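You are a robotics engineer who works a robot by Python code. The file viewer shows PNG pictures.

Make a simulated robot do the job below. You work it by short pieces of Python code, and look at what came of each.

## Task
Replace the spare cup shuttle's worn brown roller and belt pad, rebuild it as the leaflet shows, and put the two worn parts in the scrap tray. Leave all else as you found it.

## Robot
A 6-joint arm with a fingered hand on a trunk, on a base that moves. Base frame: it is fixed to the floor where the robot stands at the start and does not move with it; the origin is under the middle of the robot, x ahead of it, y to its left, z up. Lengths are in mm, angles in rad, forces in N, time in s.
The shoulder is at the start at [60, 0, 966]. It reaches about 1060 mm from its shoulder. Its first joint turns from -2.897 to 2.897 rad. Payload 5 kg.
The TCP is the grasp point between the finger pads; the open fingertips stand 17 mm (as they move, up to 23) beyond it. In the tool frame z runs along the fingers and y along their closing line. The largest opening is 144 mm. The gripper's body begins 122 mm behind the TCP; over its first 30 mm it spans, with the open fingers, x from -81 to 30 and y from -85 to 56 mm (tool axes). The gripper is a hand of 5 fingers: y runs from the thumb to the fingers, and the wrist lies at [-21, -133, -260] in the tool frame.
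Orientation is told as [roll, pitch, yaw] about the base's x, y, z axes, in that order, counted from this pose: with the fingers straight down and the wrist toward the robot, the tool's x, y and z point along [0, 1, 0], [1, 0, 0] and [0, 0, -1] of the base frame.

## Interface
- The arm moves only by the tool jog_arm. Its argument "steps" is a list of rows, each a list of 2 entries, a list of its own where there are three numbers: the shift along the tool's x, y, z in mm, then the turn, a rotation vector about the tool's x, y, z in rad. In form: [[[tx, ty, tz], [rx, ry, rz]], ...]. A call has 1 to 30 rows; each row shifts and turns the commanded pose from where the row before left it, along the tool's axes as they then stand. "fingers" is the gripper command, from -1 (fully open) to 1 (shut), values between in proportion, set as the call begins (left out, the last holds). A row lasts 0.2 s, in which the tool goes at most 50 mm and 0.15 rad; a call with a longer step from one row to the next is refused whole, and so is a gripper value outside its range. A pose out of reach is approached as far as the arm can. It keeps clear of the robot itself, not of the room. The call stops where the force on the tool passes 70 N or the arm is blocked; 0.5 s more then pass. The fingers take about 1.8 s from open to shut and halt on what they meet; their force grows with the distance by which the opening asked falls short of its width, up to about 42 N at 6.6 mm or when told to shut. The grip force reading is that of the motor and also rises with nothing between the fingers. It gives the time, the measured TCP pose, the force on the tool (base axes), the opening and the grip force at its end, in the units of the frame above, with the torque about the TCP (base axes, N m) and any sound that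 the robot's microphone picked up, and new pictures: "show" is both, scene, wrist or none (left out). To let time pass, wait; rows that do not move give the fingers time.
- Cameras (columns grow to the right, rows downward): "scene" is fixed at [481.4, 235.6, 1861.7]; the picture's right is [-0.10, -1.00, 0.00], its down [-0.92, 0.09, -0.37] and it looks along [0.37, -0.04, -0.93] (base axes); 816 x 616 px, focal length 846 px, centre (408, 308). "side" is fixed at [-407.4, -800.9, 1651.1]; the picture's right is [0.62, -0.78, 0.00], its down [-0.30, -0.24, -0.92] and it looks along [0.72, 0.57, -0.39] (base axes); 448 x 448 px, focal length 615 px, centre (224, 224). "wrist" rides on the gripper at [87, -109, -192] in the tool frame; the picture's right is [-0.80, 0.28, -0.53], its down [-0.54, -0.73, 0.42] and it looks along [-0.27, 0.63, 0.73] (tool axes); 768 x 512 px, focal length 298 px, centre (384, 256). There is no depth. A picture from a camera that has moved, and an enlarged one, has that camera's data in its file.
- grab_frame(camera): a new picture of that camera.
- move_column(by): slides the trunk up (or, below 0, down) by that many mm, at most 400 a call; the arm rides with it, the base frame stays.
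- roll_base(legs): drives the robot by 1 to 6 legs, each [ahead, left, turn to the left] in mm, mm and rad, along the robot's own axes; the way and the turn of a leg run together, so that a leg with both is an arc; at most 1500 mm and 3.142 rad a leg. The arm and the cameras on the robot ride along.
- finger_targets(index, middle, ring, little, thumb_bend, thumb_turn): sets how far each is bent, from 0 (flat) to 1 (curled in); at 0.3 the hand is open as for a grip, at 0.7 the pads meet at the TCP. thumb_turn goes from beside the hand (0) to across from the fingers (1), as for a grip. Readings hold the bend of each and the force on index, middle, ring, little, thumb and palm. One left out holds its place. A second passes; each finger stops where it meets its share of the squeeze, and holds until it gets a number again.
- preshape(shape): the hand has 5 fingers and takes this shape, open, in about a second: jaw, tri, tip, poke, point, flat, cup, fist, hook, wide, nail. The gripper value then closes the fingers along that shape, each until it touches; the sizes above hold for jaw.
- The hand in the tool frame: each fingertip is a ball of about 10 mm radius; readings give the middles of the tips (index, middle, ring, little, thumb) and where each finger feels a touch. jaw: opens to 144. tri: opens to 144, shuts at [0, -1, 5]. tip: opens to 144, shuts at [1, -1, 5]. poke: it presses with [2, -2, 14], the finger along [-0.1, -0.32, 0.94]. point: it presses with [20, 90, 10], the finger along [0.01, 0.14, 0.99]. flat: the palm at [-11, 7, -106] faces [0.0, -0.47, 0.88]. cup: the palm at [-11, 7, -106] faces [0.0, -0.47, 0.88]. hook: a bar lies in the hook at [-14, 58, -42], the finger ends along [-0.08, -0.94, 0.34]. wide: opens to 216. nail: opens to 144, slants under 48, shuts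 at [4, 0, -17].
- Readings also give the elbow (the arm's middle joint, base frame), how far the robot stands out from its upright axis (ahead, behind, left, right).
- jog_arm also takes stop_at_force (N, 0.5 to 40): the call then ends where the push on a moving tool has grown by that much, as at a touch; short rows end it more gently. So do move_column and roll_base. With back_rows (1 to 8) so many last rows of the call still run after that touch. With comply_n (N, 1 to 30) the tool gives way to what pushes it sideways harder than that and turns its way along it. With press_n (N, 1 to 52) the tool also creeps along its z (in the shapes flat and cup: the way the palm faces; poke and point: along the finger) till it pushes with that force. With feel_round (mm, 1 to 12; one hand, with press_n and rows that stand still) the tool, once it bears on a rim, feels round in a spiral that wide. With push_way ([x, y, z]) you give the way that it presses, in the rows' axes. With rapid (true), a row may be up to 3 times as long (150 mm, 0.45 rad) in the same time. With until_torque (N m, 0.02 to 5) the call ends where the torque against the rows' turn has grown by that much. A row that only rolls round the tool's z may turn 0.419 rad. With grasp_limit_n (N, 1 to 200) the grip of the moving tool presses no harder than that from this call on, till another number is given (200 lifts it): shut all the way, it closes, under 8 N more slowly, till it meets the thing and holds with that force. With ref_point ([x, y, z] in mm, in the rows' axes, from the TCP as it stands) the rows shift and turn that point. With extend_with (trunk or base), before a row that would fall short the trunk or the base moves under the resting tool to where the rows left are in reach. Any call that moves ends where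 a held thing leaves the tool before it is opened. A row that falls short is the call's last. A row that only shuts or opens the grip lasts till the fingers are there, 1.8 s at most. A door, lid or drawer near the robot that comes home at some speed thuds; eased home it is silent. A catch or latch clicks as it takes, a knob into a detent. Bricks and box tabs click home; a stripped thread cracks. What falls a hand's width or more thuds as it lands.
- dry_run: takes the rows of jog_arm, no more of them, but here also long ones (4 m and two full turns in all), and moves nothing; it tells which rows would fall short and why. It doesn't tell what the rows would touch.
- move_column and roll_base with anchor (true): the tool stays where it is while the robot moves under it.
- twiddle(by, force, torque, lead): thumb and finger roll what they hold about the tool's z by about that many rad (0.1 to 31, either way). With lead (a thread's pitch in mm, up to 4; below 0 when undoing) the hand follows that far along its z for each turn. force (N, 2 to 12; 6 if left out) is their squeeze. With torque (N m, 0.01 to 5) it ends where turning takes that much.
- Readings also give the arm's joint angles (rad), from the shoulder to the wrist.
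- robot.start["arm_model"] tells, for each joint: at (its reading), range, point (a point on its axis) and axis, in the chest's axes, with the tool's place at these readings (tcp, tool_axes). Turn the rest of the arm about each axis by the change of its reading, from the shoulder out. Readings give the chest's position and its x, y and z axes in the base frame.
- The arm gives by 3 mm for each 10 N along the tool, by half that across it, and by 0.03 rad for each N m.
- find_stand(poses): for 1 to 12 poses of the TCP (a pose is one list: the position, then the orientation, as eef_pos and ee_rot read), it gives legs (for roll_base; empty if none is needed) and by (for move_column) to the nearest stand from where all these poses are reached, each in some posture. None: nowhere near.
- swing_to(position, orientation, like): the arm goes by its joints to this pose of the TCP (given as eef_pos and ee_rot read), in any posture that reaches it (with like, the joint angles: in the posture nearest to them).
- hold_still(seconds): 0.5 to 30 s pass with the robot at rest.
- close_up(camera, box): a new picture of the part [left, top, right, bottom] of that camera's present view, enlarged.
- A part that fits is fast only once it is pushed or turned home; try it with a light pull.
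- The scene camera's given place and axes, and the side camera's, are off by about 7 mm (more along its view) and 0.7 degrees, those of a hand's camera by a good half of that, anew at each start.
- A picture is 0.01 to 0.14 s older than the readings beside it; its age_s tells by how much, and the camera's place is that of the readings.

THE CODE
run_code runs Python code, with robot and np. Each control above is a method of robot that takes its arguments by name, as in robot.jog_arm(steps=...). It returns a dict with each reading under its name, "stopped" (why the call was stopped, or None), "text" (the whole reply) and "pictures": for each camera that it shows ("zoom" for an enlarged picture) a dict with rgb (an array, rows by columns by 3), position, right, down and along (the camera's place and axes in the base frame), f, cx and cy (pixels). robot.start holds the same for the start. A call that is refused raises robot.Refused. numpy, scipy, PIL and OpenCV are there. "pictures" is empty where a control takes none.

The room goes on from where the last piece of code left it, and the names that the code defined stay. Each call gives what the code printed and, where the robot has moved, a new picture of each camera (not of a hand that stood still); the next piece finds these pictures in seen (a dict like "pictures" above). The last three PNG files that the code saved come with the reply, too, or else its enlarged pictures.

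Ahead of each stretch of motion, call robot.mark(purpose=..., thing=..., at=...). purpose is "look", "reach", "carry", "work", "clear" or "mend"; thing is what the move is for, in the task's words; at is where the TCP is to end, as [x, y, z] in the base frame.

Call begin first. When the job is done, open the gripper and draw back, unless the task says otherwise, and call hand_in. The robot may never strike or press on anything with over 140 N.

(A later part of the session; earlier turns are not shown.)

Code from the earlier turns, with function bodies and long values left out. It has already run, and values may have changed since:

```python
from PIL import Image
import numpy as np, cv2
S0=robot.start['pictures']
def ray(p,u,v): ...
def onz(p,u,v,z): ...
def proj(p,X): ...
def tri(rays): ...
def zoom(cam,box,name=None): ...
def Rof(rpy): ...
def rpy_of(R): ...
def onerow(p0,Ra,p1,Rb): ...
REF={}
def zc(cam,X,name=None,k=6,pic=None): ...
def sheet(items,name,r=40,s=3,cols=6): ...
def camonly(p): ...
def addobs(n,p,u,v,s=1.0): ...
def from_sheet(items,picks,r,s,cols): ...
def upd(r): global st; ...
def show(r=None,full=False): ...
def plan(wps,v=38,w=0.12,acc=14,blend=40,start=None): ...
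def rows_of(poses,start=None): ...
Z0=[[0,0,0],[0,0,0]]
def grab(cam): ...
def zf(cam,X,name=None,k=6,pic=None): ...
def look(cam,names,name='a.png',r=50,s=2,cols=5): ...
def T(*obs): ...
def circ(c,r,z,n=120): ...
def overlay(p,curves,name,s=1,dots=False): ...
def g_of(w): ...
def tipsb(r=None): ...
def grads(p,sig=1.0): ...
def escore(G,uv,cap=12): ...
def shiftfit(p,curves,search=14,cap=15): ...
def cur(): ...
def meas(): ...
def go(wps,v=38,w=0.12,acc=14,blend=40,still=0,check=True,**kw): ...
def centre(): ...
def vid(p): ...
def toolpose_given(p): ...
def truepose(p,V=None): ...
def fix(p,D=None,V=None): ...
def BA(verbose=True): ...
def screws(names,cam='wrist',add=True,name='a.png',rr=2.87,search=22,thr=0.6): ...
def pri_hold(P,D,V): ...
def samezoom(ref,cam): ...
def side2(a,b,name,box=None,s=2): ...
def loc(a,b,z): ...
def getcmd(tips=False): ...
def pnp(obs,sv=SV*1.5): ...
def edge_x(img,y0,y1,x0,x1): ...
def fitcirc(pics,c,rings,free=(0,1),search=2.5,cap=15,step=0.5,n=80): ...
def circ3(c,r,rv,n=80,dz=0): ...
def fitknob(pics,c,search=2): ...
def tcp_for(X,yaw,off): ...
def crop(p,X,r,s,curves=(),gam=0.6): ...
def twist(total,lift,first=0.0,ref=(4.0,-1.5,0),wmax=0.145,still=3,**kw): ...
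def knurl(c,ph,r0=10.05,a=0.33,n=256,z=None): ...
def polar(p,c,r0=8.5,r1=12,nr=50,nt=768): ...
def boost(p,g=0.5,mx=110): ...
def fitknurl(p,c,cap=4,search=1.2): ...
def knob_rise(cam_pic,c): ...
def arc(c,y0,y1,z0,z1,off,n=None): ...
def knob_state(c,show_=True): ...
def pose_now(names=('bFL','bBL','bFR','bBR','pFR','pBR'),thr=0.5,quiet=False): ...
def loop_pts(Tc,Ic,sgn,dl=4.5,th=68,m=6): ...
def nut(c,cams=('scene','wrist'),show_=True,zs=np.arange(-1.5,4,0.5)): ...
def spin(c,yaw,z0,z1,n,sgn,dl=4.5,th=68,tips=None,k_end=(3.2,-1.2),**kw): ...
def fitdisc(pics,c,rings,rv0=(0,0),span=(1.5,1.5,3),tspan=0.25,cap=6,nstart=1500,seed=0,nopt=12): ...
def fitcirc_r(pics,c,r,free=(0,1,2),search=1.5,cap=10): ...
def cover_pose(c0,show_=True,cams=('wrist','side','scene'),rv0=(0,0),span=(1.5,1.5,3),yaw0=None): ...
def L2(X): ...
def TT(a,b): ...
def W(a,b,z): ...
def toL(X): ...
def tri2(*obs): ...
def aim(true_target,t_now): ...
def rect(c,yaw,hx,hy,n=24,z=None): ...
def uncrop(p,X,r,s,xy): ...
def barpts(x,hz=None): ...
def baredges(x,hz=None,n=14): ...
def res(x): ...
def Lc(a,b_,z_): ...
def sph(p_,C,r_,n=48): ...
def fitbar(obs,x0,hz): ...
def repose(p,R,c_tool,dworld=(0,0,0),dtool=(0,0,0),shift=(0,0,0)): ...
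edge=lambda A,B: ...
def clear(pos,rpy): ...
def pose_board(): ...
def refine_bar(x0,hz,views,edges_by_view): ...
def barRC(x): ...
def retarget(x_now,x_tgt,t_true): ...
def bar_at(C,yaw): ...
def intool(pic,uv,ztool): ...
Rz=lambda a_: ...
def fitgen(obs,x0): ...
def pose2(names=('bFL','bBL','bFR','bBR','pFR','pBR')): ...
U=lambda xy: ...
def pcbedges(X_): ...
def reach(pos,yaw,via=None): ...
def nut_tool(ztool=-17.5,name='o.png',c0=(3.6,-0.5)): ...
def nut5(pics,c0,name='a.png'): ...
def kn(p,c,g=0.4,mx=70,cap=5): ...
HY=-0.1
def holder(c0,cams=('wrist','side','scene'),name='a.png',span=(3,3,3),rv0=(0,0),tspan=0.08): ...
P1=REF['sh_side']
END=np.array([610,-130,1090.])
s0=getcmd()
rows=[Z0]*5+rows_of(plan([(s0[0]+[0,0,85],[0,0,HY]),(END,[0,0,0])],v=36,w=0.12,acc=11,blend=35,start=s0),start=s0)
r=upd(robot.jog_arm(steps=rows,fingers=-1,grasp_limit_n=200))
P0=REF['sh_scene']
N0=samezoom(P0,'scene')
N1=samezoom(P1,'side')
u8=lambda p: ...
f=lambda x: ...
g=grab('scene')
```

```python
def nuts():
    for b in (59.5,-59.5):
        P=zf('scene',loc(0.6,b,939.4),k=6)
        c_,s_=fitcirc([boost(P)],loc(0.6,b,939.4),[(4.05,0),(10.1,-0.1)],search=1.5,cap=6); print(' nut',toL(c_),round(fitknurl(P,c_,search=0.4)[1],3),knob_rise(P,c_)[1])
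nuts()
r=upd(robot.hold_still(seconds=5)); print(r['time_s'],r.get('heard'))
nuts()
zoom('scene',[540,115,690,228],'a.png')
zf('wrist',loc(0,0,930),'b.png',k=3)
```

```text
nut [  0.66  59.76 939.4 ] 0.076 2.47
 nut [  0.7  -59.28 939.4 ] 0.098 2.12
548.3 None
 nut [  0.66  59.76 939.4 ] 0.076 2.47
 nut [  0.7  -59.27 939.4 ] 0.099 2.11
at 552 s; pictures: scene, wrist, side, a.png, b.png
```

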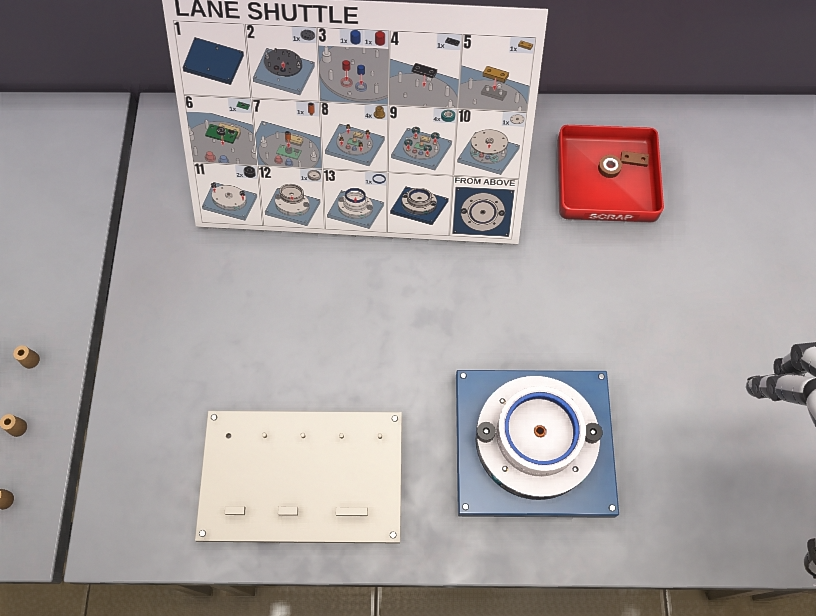

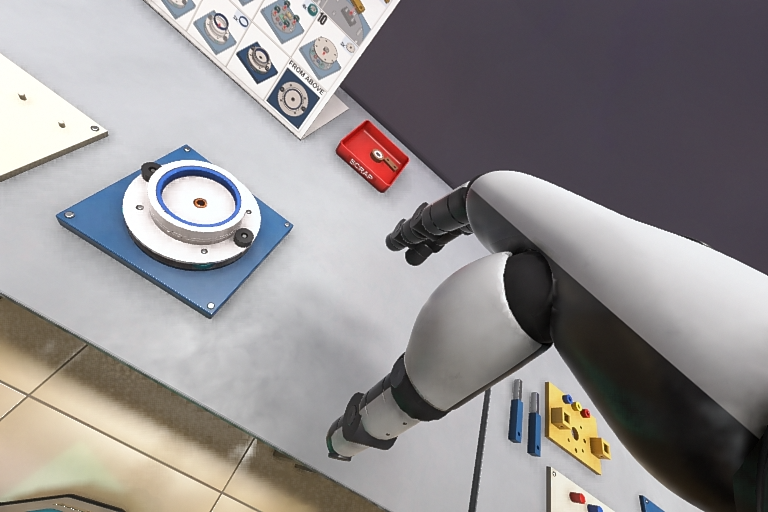

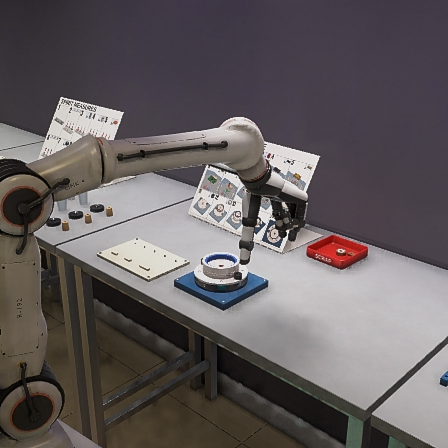

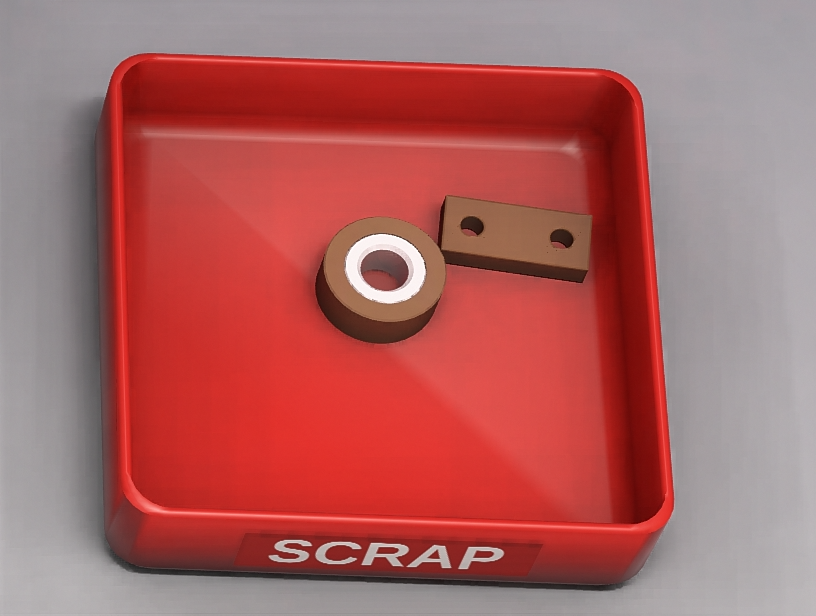

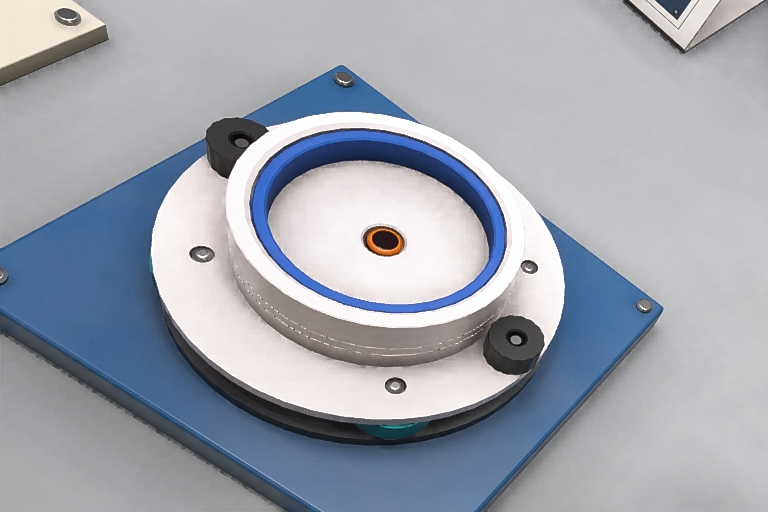

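Request:
hand_in()

```text
Handed in.
```

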